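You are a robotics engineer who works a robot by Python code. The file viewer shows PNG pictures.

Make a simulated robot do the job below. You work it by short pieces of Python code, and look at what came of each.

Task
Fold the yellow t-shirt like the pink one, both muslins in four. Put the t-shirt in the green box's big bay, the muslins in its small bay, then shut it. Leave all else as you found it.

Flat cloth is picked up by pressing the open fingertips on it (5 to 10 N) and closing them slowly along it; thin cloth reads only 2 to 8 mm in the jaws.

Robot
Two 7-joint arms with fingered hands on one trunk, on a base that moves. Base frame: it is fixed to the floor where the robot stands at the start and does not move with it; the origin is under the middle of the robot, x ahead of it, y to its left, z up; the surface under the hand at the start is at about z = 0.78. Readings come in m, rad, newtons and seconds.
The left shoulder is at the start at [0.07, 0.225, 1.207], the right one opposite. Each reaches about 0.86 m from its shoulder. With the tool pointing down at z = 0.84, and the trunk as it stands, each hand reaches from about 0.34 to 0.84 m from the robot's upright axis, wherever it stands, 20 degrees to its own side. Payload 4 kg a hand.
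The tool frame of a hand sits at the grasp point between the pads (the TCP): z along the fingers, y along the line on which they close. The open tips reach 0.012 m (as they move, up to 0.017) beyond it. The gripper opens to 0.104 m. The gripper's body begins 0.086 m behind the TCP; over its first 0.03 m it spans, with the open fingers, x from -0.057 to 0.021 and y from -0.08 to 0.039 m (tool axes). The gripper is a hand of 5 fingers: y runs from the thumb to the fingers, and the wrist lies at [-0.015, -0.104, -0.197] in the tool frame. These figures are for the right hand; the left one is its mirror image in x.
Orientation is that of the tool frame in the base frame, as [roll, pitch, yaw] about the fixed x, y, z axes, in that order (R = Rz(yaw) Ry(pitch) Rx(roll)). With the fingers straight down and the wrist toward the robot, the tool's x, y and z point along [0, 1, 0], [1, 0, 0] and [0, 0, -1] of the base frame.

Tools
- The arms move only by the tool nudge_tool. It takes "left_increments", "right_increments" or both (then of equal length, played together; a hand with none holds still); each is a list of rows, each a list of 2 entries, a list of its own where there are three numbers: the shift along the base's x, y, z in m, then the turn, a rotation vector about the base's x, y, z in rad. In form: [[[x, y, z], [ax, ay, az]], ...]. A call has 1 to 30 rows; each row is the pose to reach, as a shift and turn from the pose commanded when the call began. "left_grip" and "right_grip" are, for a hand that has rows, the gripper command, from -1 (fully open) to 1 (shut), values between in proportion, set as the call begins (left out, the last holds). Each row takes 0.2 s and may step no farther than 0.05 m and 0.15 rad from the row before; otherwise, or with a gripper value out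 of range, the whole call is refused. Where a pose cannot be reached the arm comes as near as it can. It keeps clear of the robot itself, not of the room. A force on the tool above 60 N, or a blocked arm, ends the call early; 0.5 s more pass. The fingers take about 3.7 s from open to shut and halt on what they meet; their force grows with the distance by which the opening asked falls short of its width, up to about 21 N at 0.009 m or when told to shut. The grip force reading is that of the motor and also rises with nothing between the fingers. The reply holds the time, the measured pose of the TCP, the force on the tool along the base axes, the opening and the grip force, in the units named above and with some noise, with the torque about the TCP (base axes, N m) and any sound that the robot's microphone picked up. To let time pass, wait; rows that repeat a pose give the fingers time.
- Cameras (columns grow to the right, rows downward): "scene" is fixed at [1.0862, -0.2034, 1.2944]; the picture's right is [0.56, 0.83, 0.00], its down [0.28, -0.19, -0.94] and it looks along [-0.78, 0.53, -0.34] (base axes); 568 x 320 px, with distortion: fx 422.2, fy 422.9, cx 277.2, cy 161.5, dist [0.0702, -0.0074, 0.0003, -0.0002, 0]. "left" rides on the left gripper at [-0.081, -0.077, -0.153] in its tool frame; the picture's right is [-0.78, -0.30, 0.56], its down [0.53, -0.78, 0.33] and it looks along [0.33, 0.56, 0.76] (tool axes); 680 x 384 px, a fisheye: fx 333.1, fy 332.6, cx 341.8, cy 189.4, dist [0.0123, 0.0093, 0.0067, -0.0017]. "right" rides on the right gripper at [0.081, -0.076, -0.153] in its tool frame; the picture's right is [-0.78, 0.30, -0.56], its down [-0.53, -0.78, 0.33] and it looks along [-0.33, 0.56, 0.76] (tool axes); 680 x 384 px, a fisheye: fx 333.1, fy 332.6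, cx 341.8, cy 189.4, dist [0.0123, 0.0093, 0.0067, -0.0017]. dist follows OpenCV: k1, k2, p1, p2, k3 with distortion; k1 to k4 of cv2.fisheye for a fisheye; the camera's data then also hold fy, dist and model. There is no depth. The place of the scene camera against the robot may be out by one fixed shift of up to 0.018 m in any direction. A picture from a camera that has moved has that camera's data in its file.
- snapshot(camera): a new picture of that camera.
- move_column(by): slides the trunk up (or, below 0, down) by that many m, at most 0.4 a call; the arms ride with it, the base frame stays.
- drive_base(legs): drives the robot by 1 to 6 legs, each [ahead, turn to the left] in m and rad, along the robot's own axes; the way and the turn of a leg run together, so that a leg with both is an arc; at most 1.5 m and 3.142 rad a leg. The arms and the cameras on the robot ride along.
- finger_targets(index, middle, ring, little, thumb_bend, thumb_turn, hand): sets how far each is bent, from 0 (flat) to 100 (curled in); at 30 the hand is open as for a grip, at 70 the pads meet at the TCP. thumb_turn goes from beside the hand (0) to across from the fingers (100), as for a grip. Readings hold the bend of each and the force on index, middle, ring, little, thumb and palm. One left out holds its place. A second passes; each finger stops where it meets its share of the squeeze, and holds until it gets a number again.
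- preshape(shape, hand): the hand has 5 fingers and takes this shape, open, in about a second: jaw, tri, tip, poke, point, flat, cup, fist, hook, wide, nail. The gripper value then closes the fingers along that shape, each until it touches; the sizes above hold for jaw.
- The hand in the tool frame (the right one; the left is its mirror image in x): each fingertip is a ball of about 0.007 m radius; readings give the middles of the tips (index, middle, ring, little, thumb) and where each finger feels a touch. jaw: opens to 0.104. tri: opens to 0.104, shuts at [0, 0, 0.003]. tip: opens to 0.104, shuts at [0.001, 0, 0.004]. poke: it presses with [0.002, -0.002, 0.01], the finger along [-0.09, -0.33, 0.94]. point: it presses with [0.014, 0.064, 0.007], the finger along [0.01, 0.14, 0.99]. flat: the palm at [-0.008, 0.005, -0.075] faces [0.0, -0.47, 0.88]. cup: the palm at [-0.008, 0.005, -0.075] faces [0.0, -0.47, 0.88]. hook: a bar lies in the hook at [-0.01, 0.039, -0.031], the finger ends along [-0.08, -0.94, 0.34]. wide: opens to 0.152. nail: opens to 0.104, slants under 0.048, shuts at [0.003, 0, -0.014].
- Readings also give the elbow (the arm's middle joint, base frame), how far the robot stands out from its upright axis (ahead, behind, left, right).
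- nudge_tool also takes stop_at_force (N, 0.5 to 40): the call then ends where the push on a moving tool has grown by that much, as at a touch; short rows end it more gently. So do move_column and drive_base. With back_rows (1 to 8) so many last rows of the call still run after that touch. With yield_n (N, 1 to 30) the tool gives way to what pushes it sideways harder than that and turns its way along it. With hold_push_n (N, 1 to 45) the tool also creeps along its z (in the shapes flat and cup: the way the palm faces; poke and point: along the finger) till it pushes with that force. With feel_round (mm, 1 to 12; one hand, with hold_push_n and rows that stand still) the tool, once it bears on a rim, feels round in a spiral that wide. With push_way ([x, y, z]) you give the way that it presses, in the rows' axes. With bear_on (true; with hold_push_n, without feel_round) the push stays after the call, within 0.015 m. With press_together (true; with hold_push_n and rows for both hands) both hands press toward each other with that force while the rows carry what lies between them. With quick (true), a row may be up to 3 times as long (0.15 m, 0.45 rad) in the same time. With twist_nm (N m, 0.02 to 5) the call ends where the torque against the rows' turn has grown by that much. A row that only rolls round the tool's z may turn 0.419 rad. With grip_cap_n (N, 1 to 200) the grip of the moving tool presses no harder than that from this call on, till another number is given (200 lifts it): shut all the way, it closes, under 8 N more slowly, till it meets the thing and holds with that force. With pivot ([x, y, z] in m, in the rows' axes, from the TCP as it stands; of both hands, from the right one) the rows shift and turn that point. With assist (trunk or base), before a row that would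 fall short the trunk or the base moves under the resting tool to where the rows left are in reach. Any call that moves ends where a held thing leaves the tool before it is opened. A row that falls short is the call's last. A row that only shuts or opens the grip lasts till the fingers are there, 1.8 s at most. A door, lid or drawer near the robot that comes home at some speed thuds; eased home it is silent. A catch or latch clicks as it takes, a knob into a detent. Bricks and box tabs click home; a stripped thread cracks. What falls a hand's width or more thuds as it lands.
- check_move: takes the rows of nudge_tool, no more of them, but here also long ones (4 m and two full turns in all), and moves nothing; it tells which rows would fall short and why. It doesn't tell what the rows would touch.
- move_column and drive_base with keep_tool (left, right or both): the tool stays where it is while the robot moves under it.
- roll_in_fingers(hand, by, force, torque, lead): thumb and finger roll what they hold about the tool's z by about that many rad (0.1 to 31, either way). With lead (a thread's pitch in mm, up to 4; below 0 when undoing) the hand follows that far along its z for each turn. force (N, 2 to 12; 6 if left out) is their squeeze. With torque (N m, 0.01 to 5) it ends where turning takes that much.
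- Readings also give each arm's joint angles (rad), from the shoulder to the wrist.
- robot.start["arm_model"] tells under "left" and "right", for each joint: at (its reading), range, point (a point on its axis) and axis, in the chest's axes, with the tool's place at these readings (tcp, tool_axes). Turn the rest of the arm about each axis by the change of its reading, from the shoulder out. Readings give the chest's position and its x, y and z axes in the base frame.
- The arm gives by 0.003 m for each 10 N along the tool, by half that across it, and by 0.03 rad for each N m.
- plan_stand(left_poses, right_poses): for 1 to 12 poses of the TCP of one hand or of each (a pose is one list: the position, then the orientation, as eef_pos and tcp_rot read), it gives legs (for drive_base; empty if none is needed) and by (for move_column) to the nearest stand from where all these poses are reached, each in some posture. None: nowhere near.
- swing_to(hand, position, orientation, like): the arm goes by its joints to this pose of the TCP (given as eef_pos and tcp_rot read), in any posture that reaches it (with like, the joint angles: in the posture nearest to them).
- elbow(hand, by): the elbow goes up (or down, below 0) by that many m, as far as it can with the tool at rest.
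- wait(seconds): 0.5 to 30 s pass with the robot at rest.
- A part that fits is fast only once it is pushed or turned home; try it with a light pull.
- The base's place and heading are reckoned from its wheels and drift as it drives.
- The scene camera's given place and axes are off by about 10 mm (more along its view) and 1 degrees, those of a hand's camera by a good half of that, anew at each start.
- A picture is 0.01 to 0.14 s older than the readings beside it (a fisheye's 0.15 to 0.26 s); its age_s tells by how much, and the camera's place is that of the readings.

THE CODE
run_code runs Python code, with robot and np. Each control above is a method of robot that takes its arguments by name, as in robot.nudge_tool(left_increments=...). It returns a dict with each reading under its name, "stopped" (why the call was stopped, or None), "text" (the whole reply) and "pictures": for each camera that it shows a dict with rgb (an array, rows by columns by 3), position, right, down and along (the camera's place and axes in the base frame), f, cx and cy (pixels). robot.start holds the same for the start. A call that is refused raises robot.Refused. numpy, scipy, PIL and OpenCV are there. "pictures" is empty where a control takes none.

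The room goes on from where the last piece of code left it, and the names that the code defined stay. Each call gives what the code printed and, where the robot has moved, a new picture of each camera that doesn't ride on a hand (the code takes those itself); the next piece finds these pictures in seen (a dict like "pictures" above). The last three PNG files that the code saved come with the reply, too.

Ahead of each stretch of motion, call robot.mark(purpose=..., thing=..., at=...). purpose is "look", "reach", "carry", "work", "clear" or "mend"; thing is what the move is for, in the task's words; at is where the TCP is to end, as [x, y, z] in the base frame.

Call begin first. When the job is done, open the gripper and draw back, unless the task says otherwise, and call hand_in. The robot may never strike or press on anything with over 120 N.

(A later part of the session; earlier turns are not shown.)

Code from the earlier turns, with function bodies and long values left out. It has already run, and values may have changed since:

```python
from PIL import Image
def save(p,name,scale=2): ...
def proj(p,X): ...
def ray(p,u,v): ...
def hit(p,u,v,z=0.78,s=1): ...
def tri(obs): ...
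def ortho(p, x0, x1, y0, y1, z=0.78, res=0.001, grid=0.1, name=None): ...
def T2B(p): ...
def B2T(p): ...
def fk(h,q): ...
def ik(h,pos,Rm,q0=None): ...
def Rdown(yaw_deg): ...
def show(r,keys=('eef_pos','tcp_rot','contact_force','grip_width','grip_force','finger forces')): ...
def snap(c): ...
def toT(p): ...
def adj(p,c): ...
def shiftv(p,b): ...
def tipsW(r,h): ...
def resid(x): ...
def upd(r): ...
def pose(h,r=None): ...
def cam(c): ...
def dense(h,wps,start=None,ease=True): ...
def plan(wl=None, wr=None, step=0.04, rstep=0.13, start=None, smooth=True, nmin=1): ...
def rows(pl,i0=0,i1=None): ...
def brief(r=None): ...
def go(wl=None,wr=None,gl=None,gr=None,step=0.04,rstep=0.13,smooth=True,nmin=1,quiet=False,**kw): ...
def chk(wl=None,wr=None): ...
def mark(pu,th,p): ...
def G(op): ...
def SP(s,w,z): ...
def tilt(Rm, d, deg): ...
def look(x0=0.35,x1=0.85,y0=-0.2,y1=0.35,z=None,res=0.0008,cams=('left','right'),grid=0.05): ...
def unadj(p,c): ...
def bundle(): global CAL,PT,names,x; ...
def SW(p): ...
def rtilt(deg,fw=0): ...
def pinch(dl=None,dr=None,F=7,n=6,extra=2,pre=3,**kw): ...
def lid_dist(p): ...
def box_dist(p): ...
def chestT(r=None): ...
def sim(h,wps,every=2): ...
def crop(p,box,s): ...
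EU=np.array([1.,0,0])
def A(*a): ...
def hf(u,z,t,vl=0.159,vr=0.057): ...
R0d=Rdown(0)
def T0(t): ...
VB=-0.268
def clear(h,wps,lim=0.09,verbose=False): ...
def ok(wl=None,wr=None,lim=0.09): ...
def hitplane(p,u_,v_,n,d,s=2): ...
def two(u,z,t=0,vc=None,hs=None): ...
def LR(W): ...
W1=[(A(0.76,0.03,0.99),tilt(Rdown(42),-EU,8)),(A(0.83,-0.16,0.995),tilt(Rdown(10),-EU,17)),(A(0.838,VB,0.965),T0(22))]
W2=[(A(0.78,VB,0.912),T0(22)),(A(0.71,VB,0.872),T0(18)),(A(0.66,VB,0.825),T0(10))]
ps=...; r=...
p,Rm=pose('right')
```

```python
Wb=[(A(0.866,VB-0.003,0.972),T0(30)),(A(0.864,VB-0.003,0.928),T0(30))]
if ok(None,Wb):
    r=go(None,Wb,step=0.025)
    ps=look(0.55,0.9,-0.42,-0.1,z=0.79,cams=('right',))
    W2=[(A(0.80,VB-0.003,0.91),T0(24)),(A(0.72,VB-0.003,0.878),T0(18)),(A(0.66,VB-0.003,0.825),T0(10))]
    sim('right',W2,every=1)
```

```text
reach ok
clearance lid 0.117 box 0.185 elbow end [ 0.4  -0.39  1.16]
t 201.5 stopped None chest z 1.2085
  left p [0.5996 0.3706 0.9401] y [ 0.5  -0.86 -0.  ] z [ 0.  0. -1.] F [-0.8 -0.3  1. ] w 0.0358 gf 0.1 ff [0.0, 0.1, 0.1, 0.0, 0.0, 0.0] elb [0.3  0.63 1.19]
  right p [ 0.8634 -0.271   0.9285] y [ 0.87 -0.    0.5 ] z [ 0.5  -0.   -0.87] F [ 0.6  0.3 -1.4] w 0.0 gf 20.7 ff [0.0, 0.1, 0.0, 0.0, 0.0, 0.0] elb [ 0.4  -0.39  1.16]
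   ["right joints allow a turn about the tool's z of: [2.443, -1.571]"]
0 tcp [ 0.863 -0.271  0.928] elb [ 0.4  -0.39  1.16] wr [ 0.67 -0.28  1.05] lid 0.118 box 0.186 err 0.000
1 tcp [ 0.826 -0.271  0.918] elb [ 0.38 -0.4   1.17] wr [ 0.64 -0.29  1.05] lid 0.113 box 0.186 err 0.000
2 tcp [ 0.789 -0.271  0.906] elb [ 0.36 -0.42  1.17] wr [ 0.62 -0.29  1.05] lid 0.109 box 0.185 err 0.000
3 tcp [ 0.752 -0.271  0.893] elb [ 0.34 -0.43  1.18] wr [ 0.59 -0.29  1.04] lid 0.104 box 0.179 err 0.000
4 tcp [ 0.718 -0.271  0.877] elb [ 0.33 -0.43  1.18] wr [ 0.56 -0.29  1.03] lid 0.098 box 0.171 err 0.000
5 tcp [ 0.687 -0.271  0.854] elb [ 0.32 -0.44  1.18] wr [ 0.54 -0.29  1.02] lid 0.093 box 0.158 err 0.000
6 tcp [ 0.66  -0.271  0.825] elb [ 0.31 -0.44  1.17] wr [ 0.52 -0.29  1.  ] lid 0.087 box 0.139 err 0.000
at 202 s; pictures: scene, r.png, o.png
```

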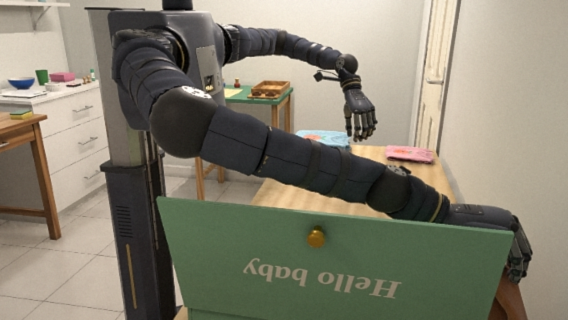

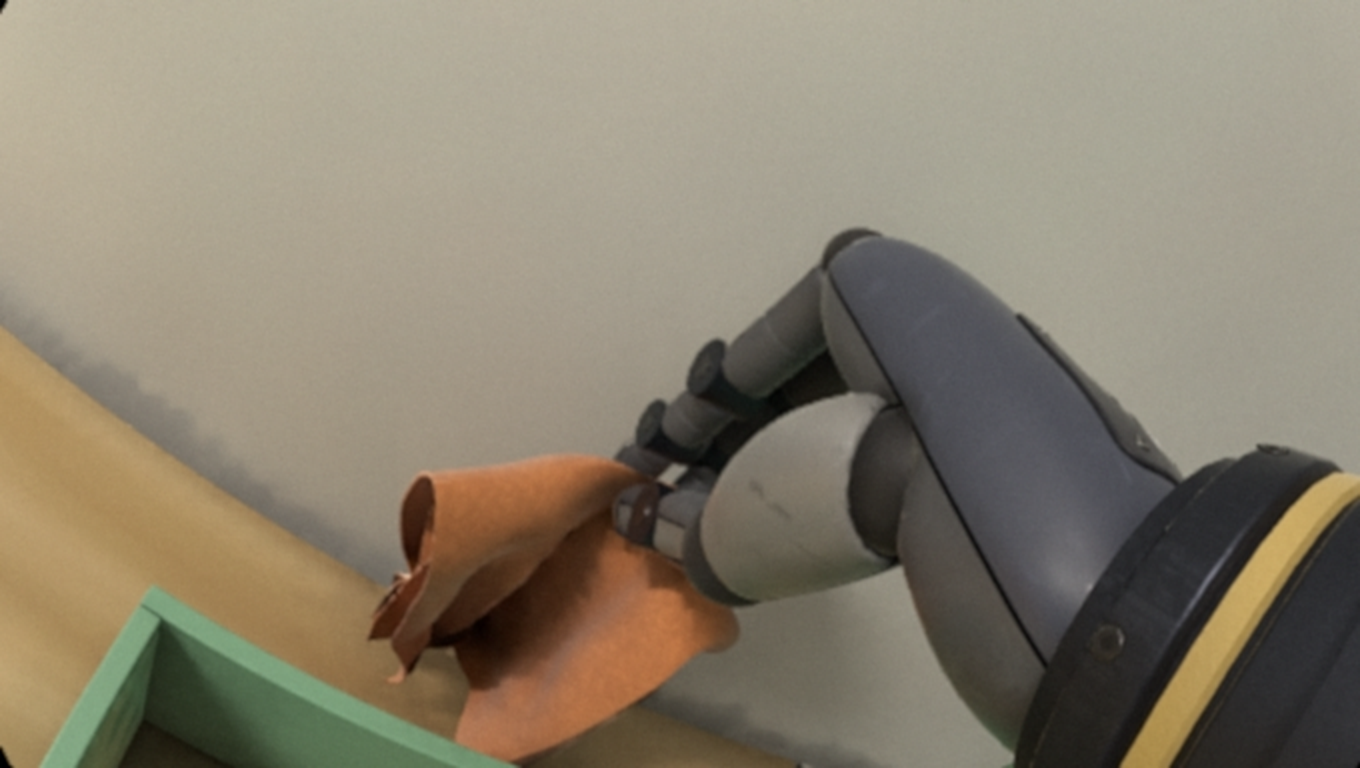

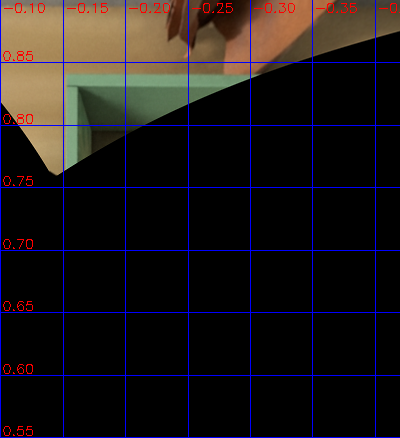

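```python
W2=[(A(0.80,VB-0.003,0.90),T0(26)),(A(0.74,VB-0.003,0.878),T0(22)),(A(0.705,VB-0.003,0.862),T0(18))]
if ok(None,W2):
    r=go(None,W2,step=0.02)
    ps=look(0.55,0.9,-0.42,-0.1,z=0.82,cams=('right',))
```

```text
reach ok
clearance lid 0.089 box 0.155 elbow end [ 0.32 -0.44  1.17]
at 203 s; pictures: scene
```

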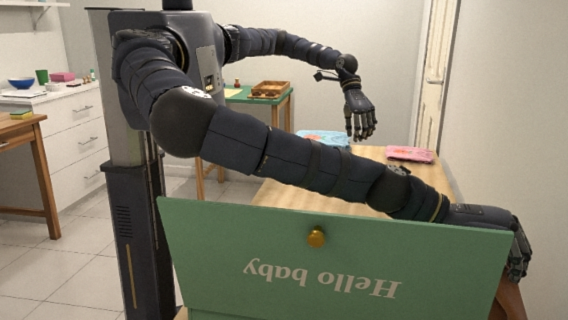

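```python
W2=[(A(0.80,VB-0.003,0.902),T0(23)),(A(0.74,VB-0.003,0.879),T0(16)),(A(0.705,VB-0.003,0.863),T0(12))]
if ok(None,W2,0.085):
    r=go(None,W2,step=0.02)
    ps=look(0.55,0.9,-0.42,-0.1,z=0.82,cams=('right',))
```

```text
reach ok
clearance lid 0.103 box 0.172 elbow end [ 0.33 -0.43  1.18]
t 204.9 stopped None chest z 1.2074
  left p [0.5996 0.3704 0.9399] y [ 0.5  -0.86 -0.  ] z [ 0.  0. -1.] F [-1.1 -0.2  0.8] w 0.0358 gf 0.1 ff [0.0, 0.0, 0.0, 0.0, 0.1, 0.0] elb [0.3  0.63 1.19]
  right p [ 0.7055 -0.2703  0.8628] y [ 0.98 -0.    0.21] z [ 0.21  0.   -0.98] F [-0.2 -1.   0. ] w 0.0 gf 21.6 ff [0.2, 0.0, 0.1, 0.1, 0.0, 0.1] elb [ 0.33 -0.43  1.18]
   ["right joints allow a turn about the tool's z of: [2.618, -0.524]"]
at 205 s; pictures: scene, r.png, o.png
```

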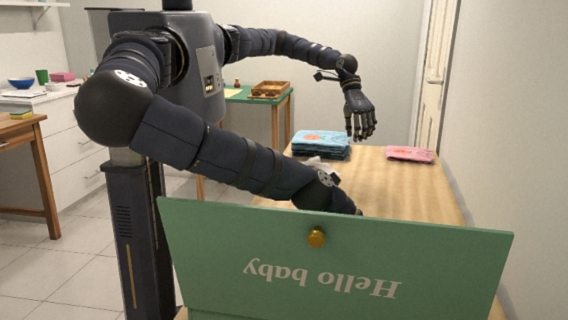

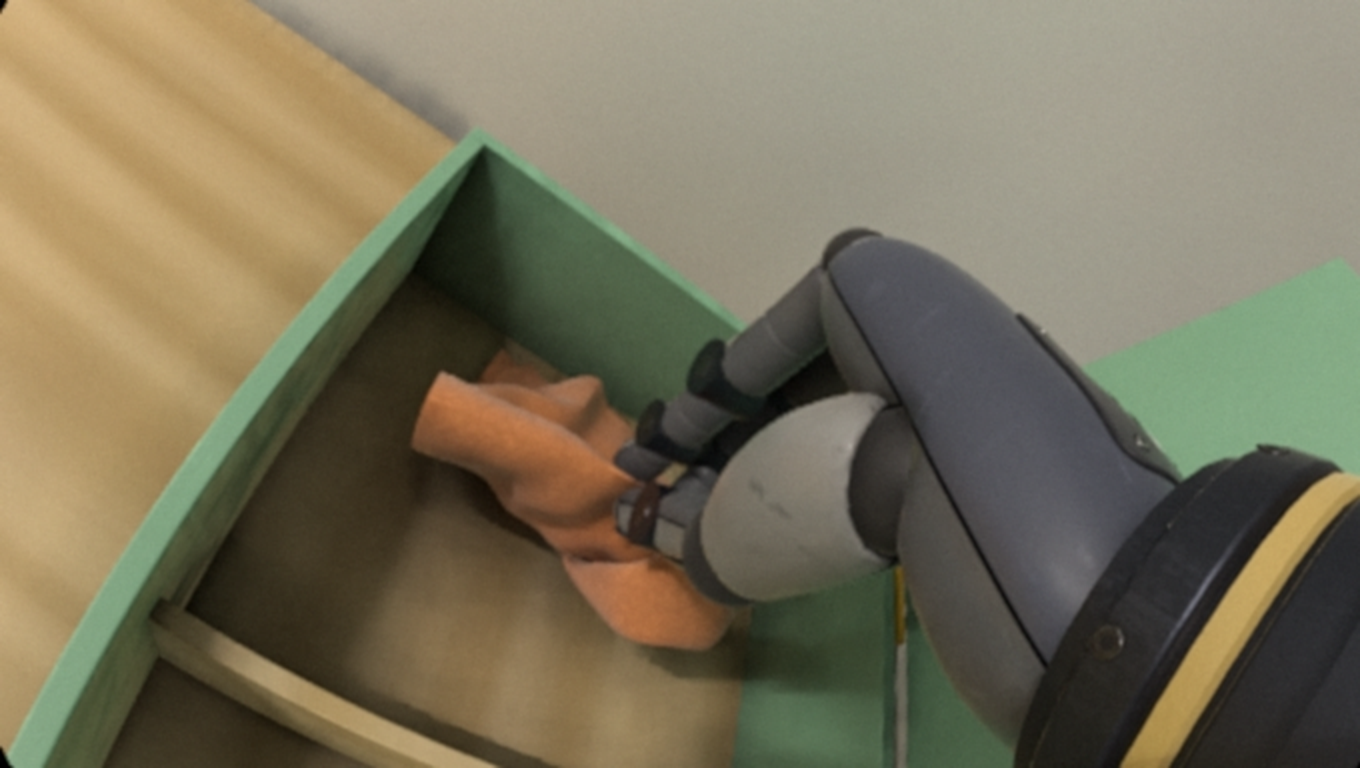

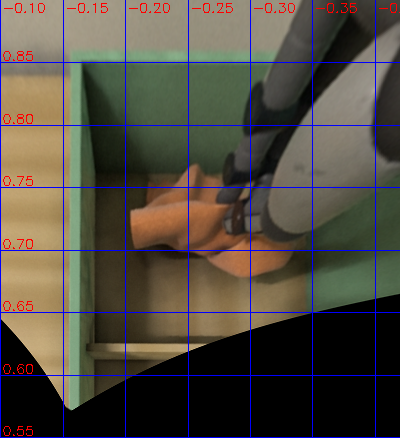

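```python
W3=[(A(0.675,VB-0.001,0.846),T0(8)),(A(0.662,VB,0.828),T0(4))]
if ok(None,W3,0.085):
    r=go(None,W3,step=0.012,stop_at_force=7)
    ps=look(0.55,0.9,-0.42,-0.1,z=0.80,cams=('right',))
    print(tipsW(r,'right'))
```

```text
reach ok
clearance lid 0.100 box 0.156 elbow end [ 0.33 -0.43  1.18]
t 207.5 stopped None chest z 1.2075
  left p [0.5998 0.3704 0.94  ] y [ 0.5  -0.86 -0.  ] z [ 0.  0. -1.] F [-1.2 -0.1  0.7] w 0.0358 gf 0.2 ff [0.0, 0.0, 0.0, 0.1, 0.0, 0.1] elb [0.3  0.63 1.19]
  right p [ 0.6618 -0.2685  0.8283] y [ 1.   -0.    0.07] z [ 0.07 -0.   -1.  ] F [ 1.  -0.7  1. ] w 0.0 gf 21.0 ff [0.0, 0.1, 0.0, 0.0, 0.0, 0.0] elb [ 0.33 -0.43  1.18]
   ["right joints allow a turn about the tool's z of: [2.443, -0.349]"]
[[ 0.6675 -0.2609  0.8237]
 [ 0.6631 -0.2792  0.8255]
 [ 0.6611 -0.2949  0.8289]
 [ 0.6621 -0.3113  0.8404]
 [ 0.6541 -0.2677  0.8247]]
at 208 s; pictures: scene, r.png, o.png
```

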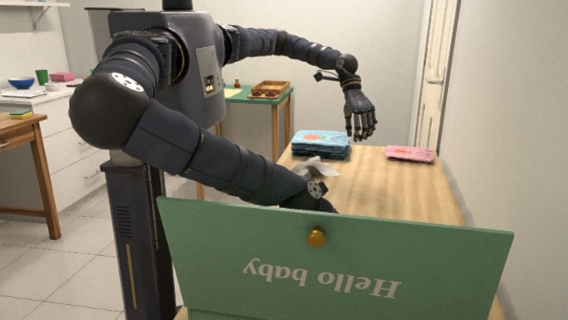

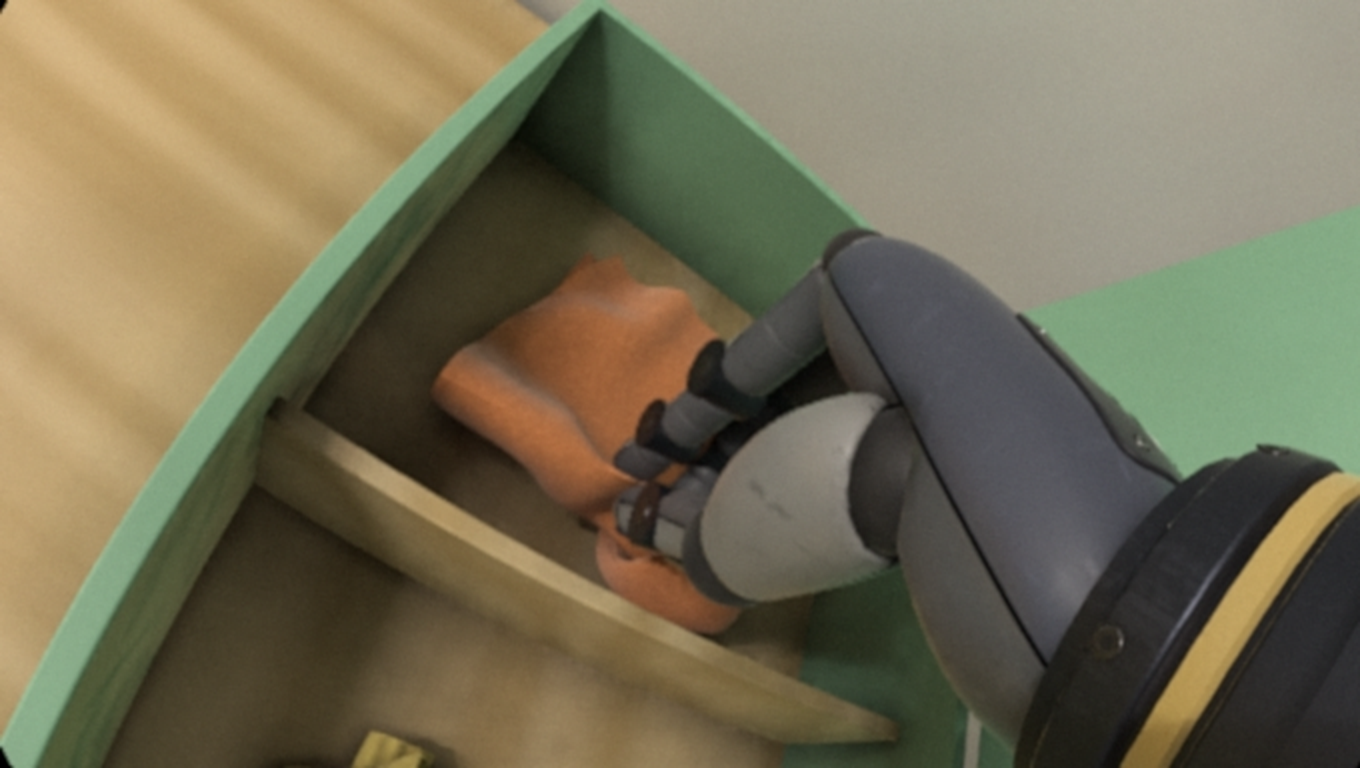

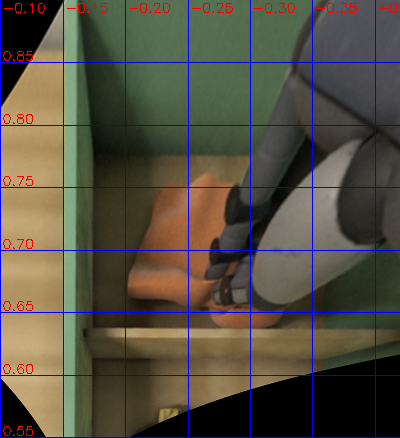

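```python
mark('clear','orange muslin',A(0.69,VB+0.01,0.95))
r=go(None,[(A(0.667,VB,0.826),T0(3))],gr=G(0.024),nmin=5,quiet=True)
print(r['right_grip_width'],r['right_grip_force'])
W4=[(A(0.672,VB,0.86),T0(2)),(A(0.68,VB+0.01,0.95),R0d)]
if ok(None,W4,0.085):
    r=go(None,W4,step=0.025)
    ps=look(0.55,0.9,-0.42,-0.1,z=0.795,cams=('right',),res=0.0005)
```

```text
0.023 0.0
reach ok
clearance lid 0.101 box 0.155 elbow end [ 0.32 -0.44  1.23]
t 210.6 stopped None chest z 1.2082
  left p [0.5997 0.3705 0.9401] y [ 0.5  -0.86 -0.  ] z [ 0.  0. -1.] F [-0.9  0.   1.2] w 0.0358 gf 0.0 ff [0.0, 0.0, 0.0, 0.0, 0.0, 0.0] elb [0.3  0.63 1.19]
  right p [ 0.6801 -0.2578  0.9501] y [1. 0. 0.] z [ 0. -0. -1.] F [ 1.2 -1.5  0.1] w 0.023 gf 0.0 ff [0.0, 0.1, 0.1, 0.1, 0.0, 0.1] elb [ 0.32 -0.44  1.23]
   ["right joints allow a turn about the tool's z of: [2.443, -3.316]"]
at 211 s; pictures: scene, r.png, o.png
```

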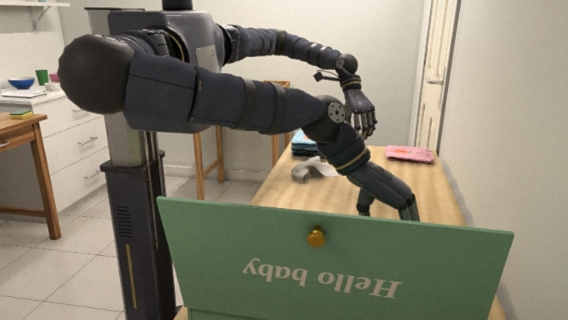

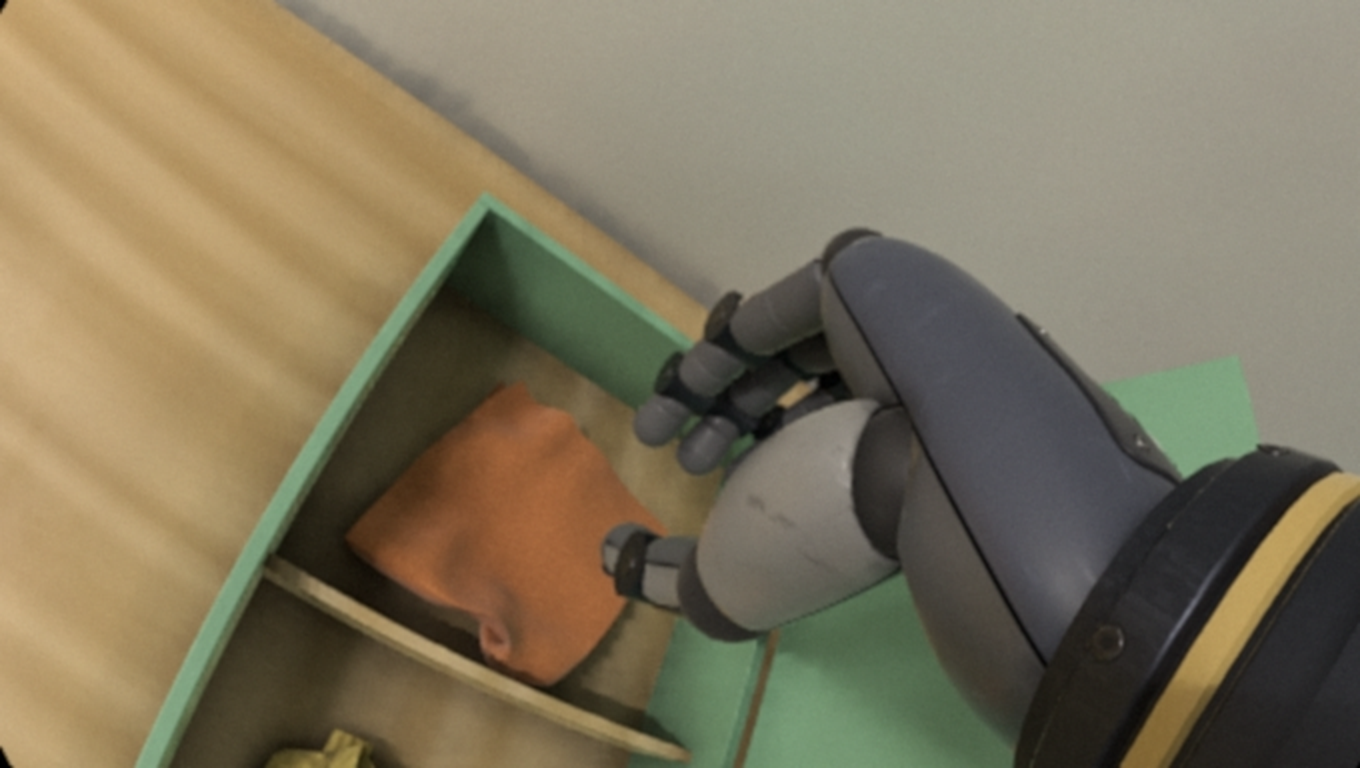

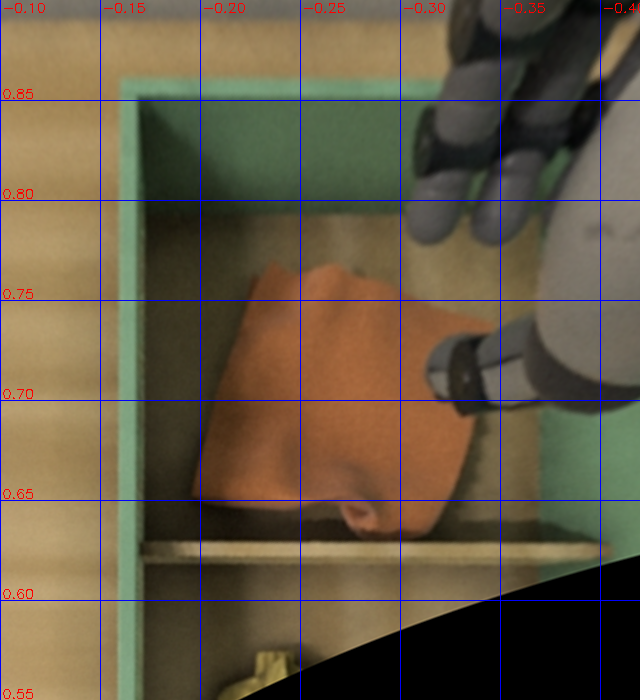

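```python
mark('reach','white muslin',A(0.555,0.445,0.80))
W5=[(A(0.69,-0.10,0.965),Rdown(15)),(A(0.666,0.20,0.935),Rdown(50))]
if ok(None,W5):
    r=go(None,W5,gr=G(0.036),step=0.045,quiet=True)
    r=upd(robot.drive_base(legs=[[0,0.384]])); brief(r)
    print(r['robot x, y, heading'])
    ps=look(0.36,0.66,0.31,0.63,z=0.785,res=0.0005)
```

```text
reach ok
clearance lid 0.160 box 0.285 elbow end [ 0.53 -0.17  1.23]
t 215.1 stopped None chest z 1.2071
  left p [0.4638 0.5247 0.9396] y [ 0.79 -0.61 -0.  ] z [-0.  0. -1.] F [-1.2  0.7  1.2] w 0.0358 gf 0.0 ff [0.0, 0.1, 0.0, 0.1, 0.1, 0.1] elb [0.09 0.66 1.19]
  right p [0.5886 0.3916 0.9344] y [ 0.31  0.95 -0.01] z [-0. -0. -1.] F [-1.  -2.1  1.1] w 0.0342 gf 0.0 ff [0.0, 0.0, 0.0, 0.0, 0.0, 0.0] elb [ 0.6  -0.01  1.23]
[0.0323, 0.1597, 1.133]
at 215 s; pictures: scene, l.png, r.png, o.png
```

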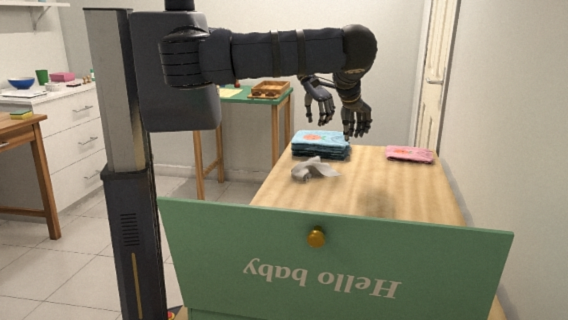

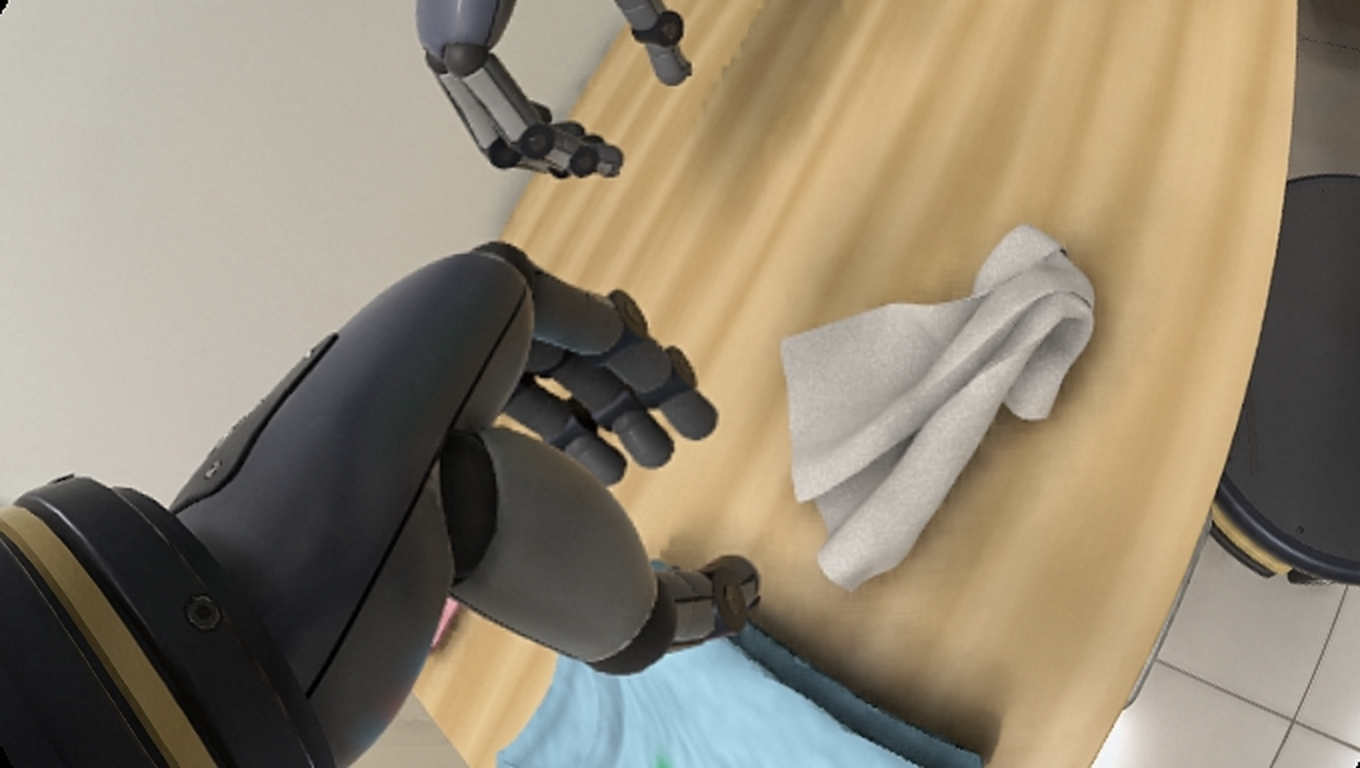

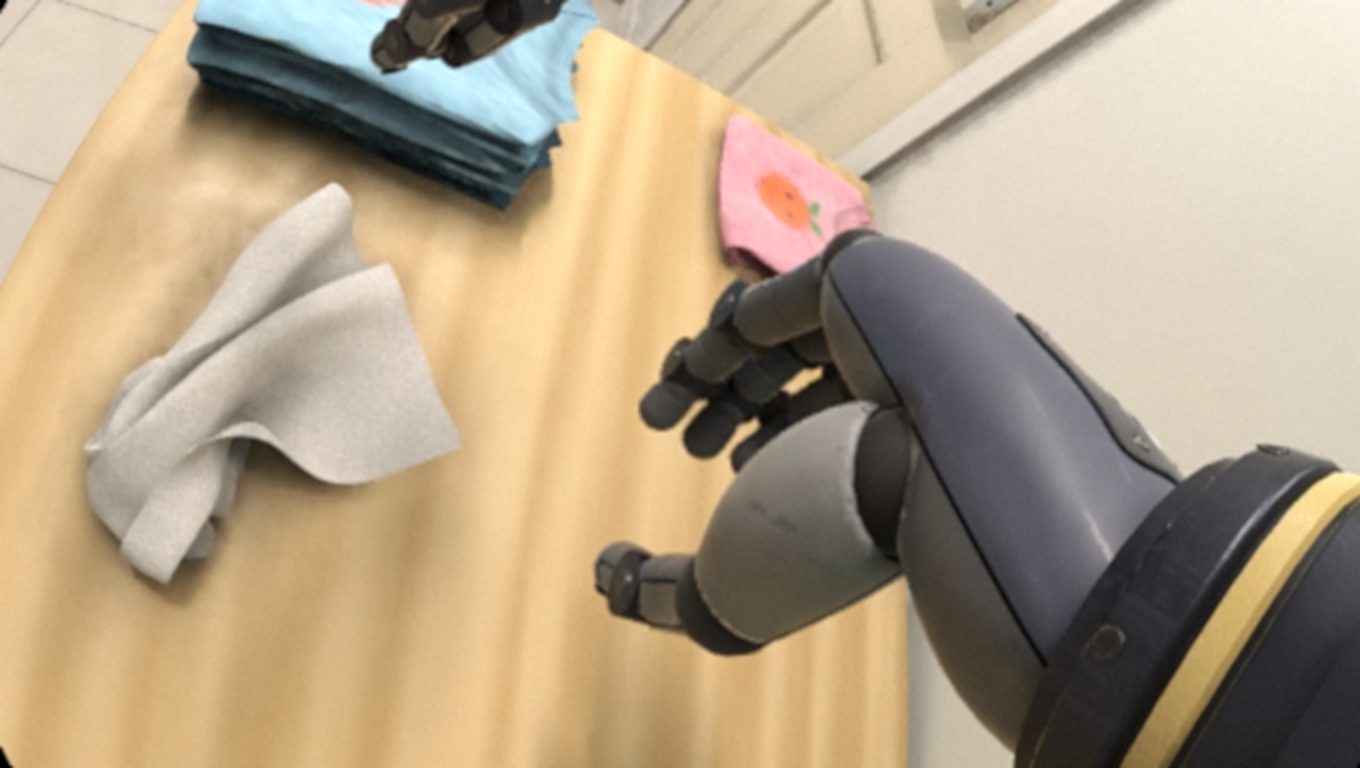

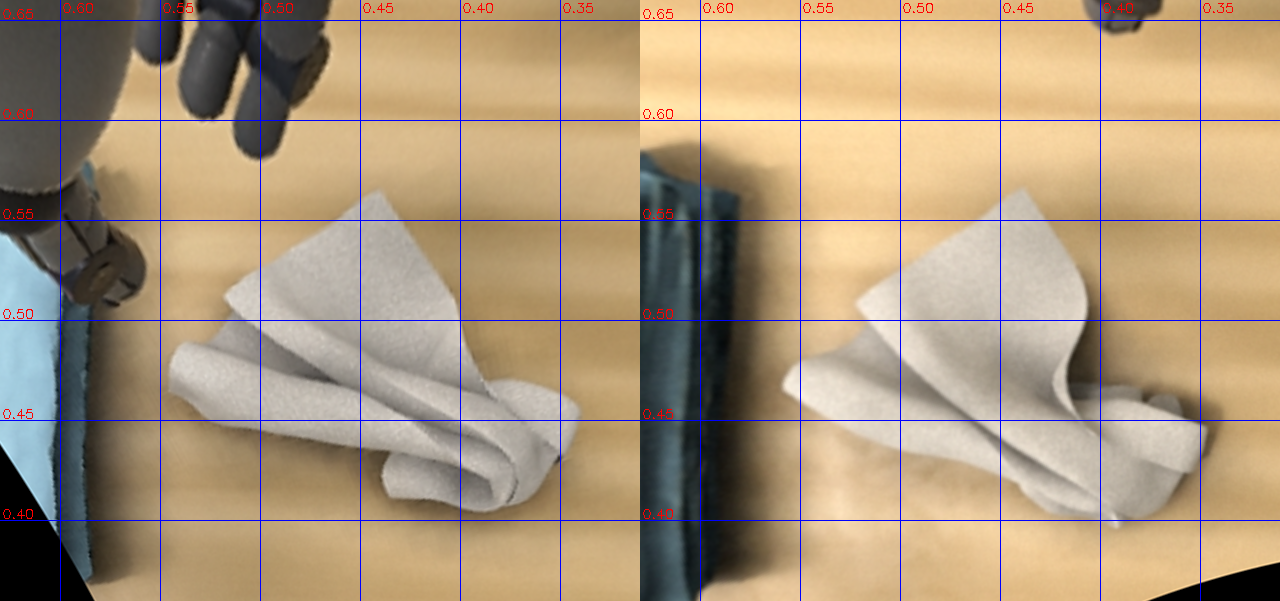

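```python
def avgpic(c,n=4):
    pp=[cam(c) for _ in range(n)]
    out=dict(pp[0]); out['rgb']=np.mean([p['rgb'].astype(float) for p in pp],0).astype(np.uint8); return out
pl_=avgpic('left'); pr_=avgpic('right')
Image.fromarray(pl_['rgb'][100:310,370:560]).resize((950,1050),Image.BICUBIC).save('l.png')
Image.fromarray(pr_['rgb'][80:300,30:250]).resize((1100,1100),Image.BICUBIC).save('r.png')
sc=avg=np.mean([snap('scene')['rgb'].astype(float) for _ in range(4)],0).astype(np.uint8)
Image.fromarray(sc[140:200,280:360]).resize((960,720),Image.BICUBIC).save('s.png')
print(tri([(ps['left'],783,340,2),(ps['right'],460,447,2)]))
print(tri([(ps['left'],797,501,2),(ps['right'],389,264,2)]))
print(tri([(ps['left'],850,590,2),(ps['right'],334,183,2)]))
print(tri([(ps['left'],820,560,2),(ps['right'],352,200,2)]))
```

```text
(array([0.5666, 0.4394, 0.7809]), [1.2530445661912251e-05, 1.2530445662054991e-05])
(array([0.5089, 0.5179, 0.7921]), [7.820280530134825e-05, 7.820280530112425e-05])
(array([0.4646, 0.5466, 0.7967]), [0.004144456077944506, 0.004144456077944469])
(array([0.4794, 0.5382, 0.8035]), [0.0009655969461130265, 0.0009655969461130413])
at 215 s; pictures: l.png, r.png, s.png
```

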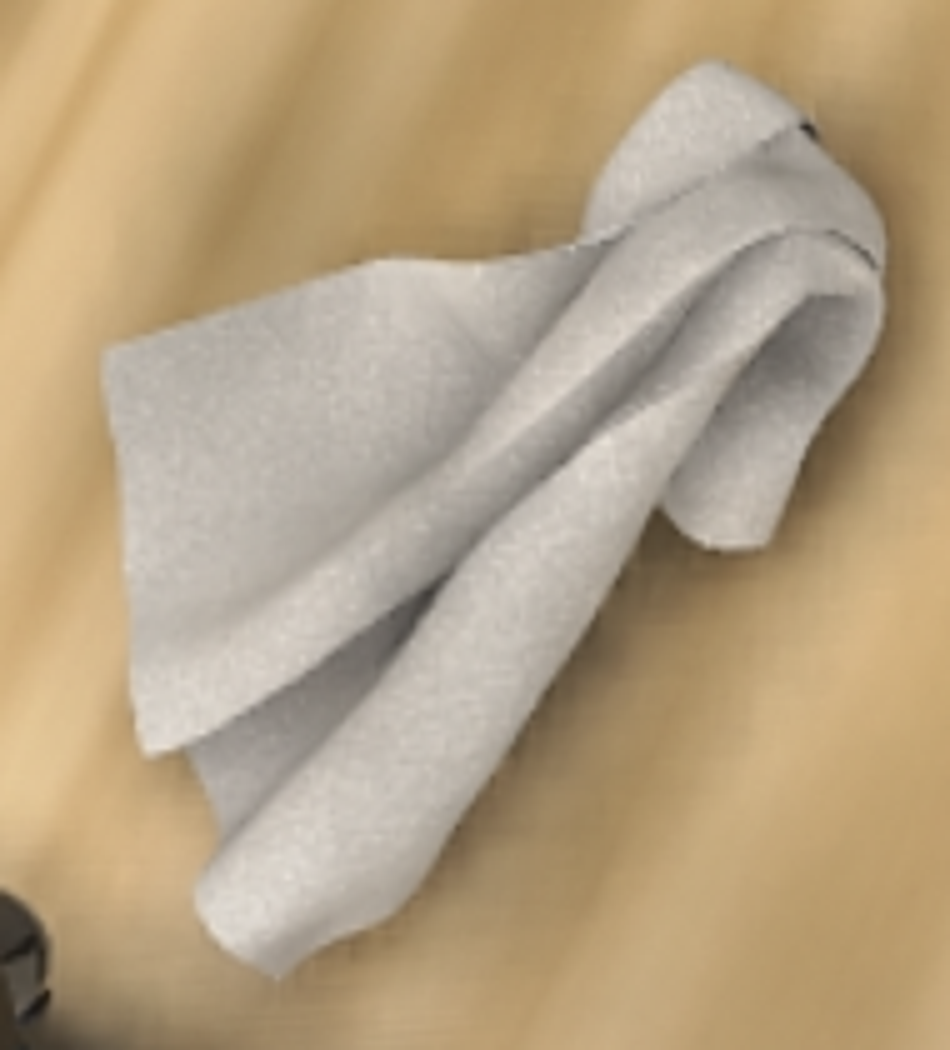

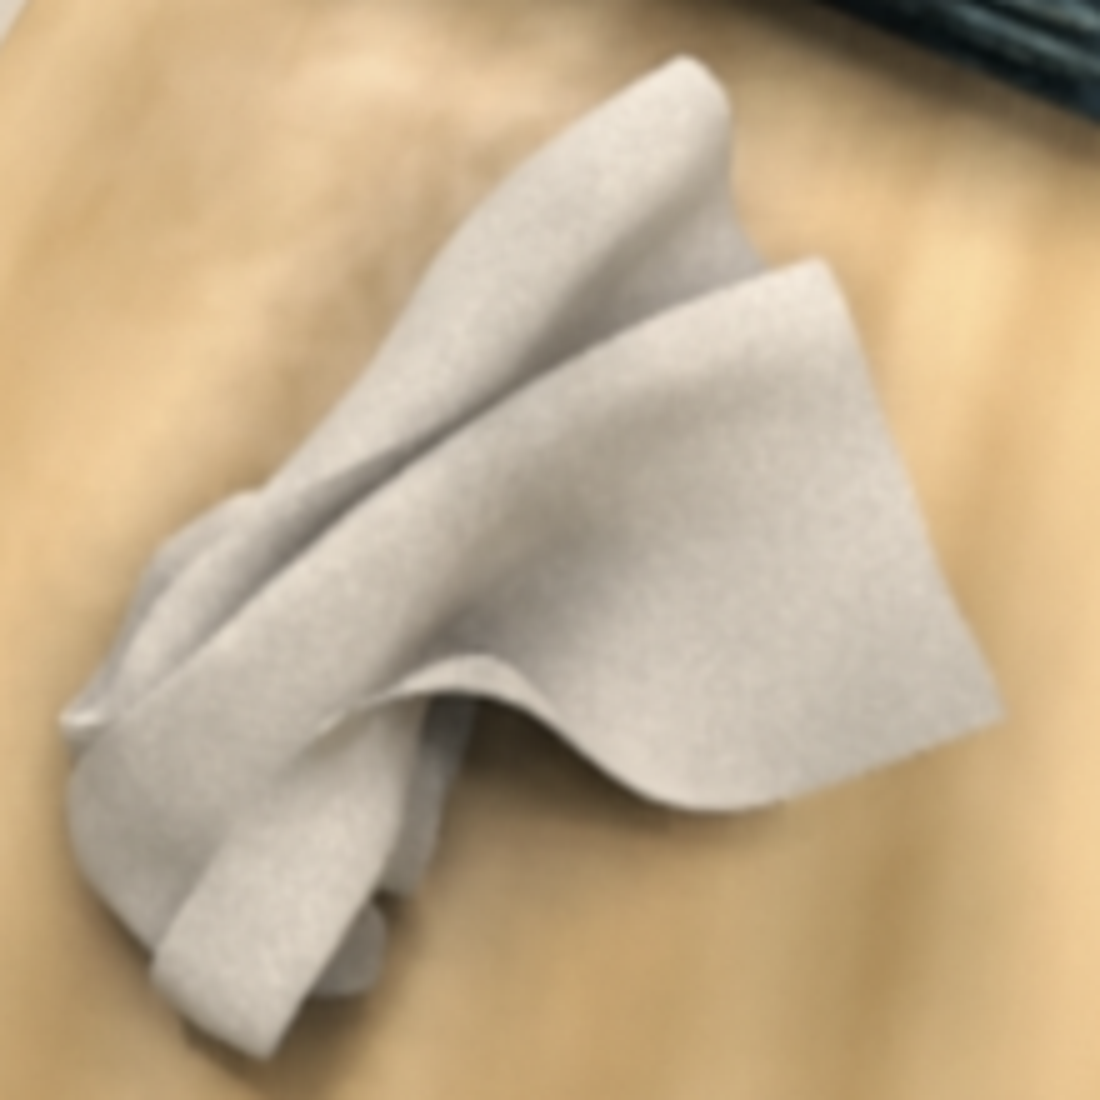

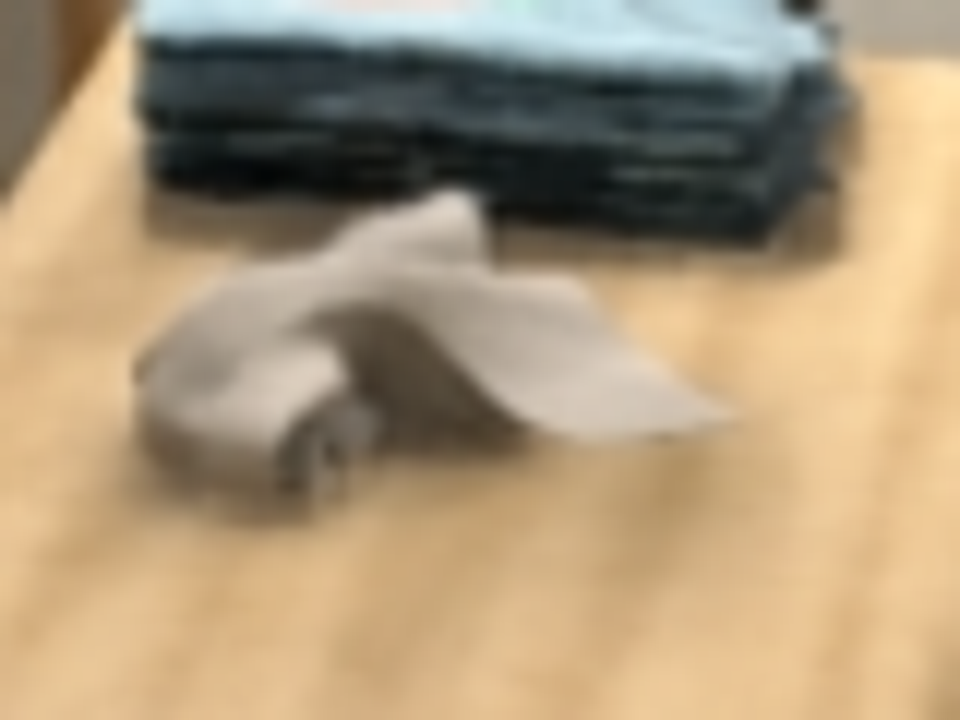

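```python
RRw=Rdown(75)
Wp=[(A(0.55,0.43,0.86),RRw),(A(0.535,0.4455,0.815),RRw),(A(0.535,0.4455,0.797),RRw)]
if ok(None,Wp):
    mark('reach','white muslin',A(0.535,0.4455,0.793))
    r=go(None,Wp,step=0.025)
    print(tipsW(r,'right'))
    ps=look(0.36,0.66,0.31,0.63,z=0.783,res=0.0005)
```

```text
reach ok
clearance lid 0.406 box 0.342 elbow end [0.56 0.06 1.13]
t 217.1 stopped None chest z 1.2075
  left p [0.4632 0.5254 0.9394] y [ 0.79 -0.61 -0.  ] z [-0.  0. -1.] F [-0.5 -1.4  1.7] w 0.0358 gf 0.1 ff [0.0, 0.0, 0.0, 0.0, 0.0, 0.1] elb [0.09 0.66 1.19]
  right p [0.5338 0.4458 0.797 ] y [ 0.26  0.97 -0.  ] z [-0. -0. -1.] F [-0.2 -0.8  0.6] w 0.0342 gf 0.0 ff [0.0, 0.0, 0.0, 0.0, 0.0, 0.0] elb [0.56 0.06 1.11]
   ["right joints allow a turn about the tool's z of: [1.222, -0.175]"]
[[0.5344 0.4714 0.7935]
 [0.5501 0.4664 0.7932]
 [0.5667 0.4632 0.7964]
 [0.5832 0.4623 0.809 ]
 [0.5269 0.4213 0.7948]]
at 217 s; pictures: scene, l.png, r.png, o.png
```

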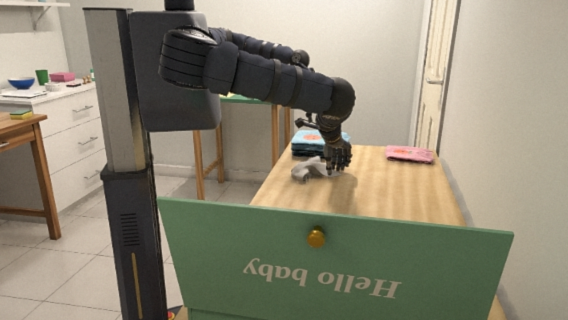

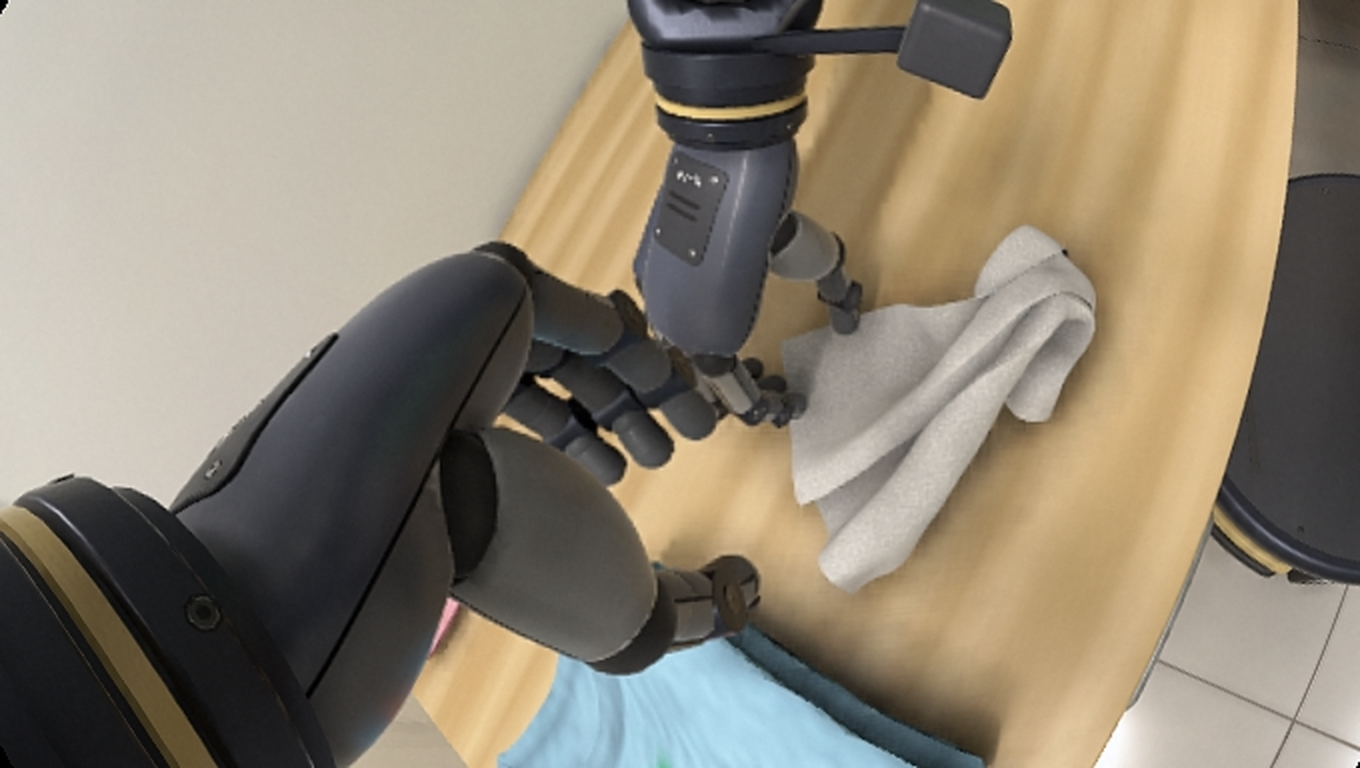

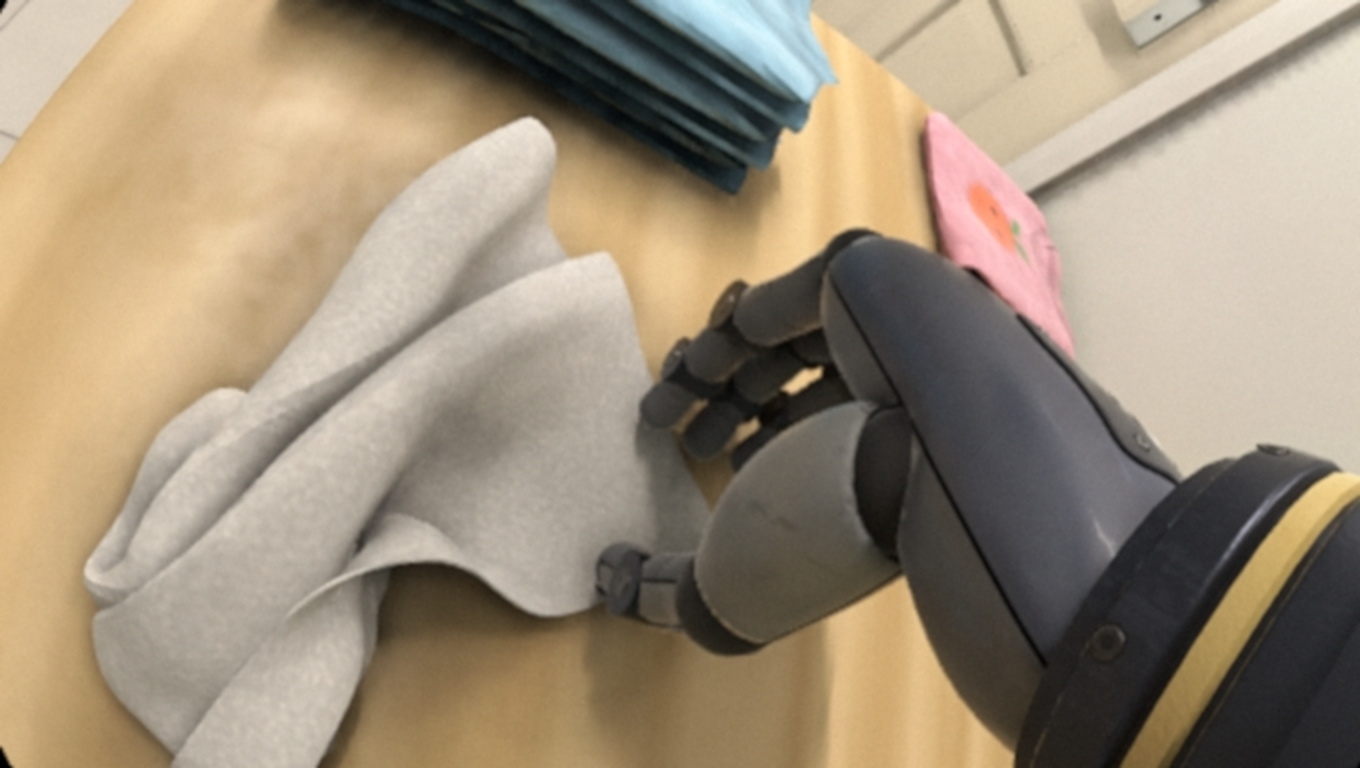

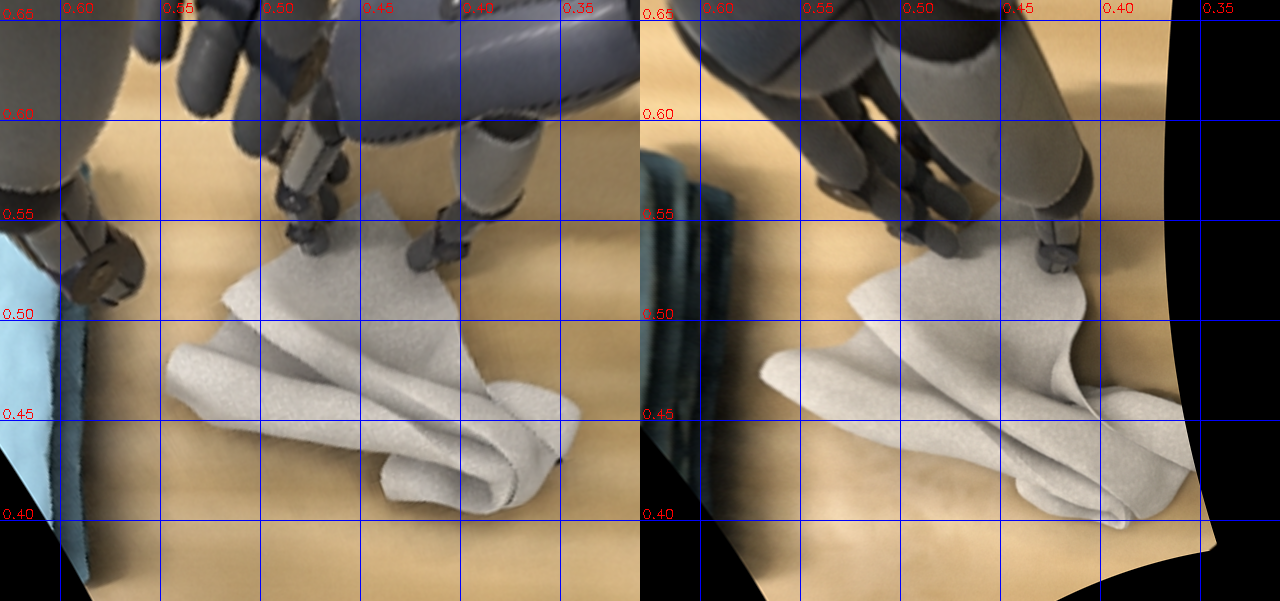

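```python
r=pinch(None,A(0,0,0),F=7,pre=4,n=6)
Wd=[(A(0.538,0.44,0.808),Rdown(73)),(A(0.565,0.395,0.815),Rdown(66)),(A(0.588,0.352,0.808),Rdown(60))]
if r['right_grip_force']>10 and ok(None,Wd):
    mark('work','white muslin',Wd[-1][0])
    r=go(None,Wd,step=0.015)
    ps=look(0.36,0.66,0.28,0.60,z=0.785,res=0.0005)
```

```text
t 221.5 stopped None chest z 1.2075
  left p [0.4628 0.5248 0.94  ] y [ 0.79 -0.61 -0.  ] z [ 0.  0. -1.] F [-0.3 -1.9  1.4] w 0.0358 gf 0.0 ff [0.0, 0.0, 0.1, 0.0, 0.0, 0.0] elb [0.09 0.66 1.19]
  right p [0.535  0.4466 0.7929] y [0.26 0.97 0.  ] z [ 0.  0. -1.] F [0.8 0.3 7.3] w 0.0 gf 20.9 ff [0.0, 1.5, 0.1, 0.0, 0.0, 0.0] elb [0.56 0.06 1.11]
   ["right joints allow a turn about the tool's z of: [1.222, -0.175]"]
reach ok
clearance lid 0.399 box 0.285 elbow end [ 0.59 -0.03  1.12]
t 223.6 stopped None chest z 1.2069
  left p [0.4635 0.5252 0.9396] y [ 0.79 -0.61 -0.  ] z [-0.  0. -1.] F [ 0.1 -1.6  1.9] w 0.0358 gf 0.0 ff [0.0, 0.0, 0.0, 0.0, 0.0, 0.0] elb [0.09 0.66 1.19]
  right p [0.5883 0.3514 0.8039] y [ 0.5   0.87 -0.  ] z [-0.  0. -1.] F [ 0.9 -0.5  0.4] w 0.0 gf 20.6 ff [0.0, 0.0, 0.1, 0.0, 0.1, 0.0] elb [ 0.59 -0.03  1.11]
   ["right joints allow a turn about the tool's z of: [1.92, -0.349]"]
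at 224 s; pictures: scene, l.png, r.png, o.png
```

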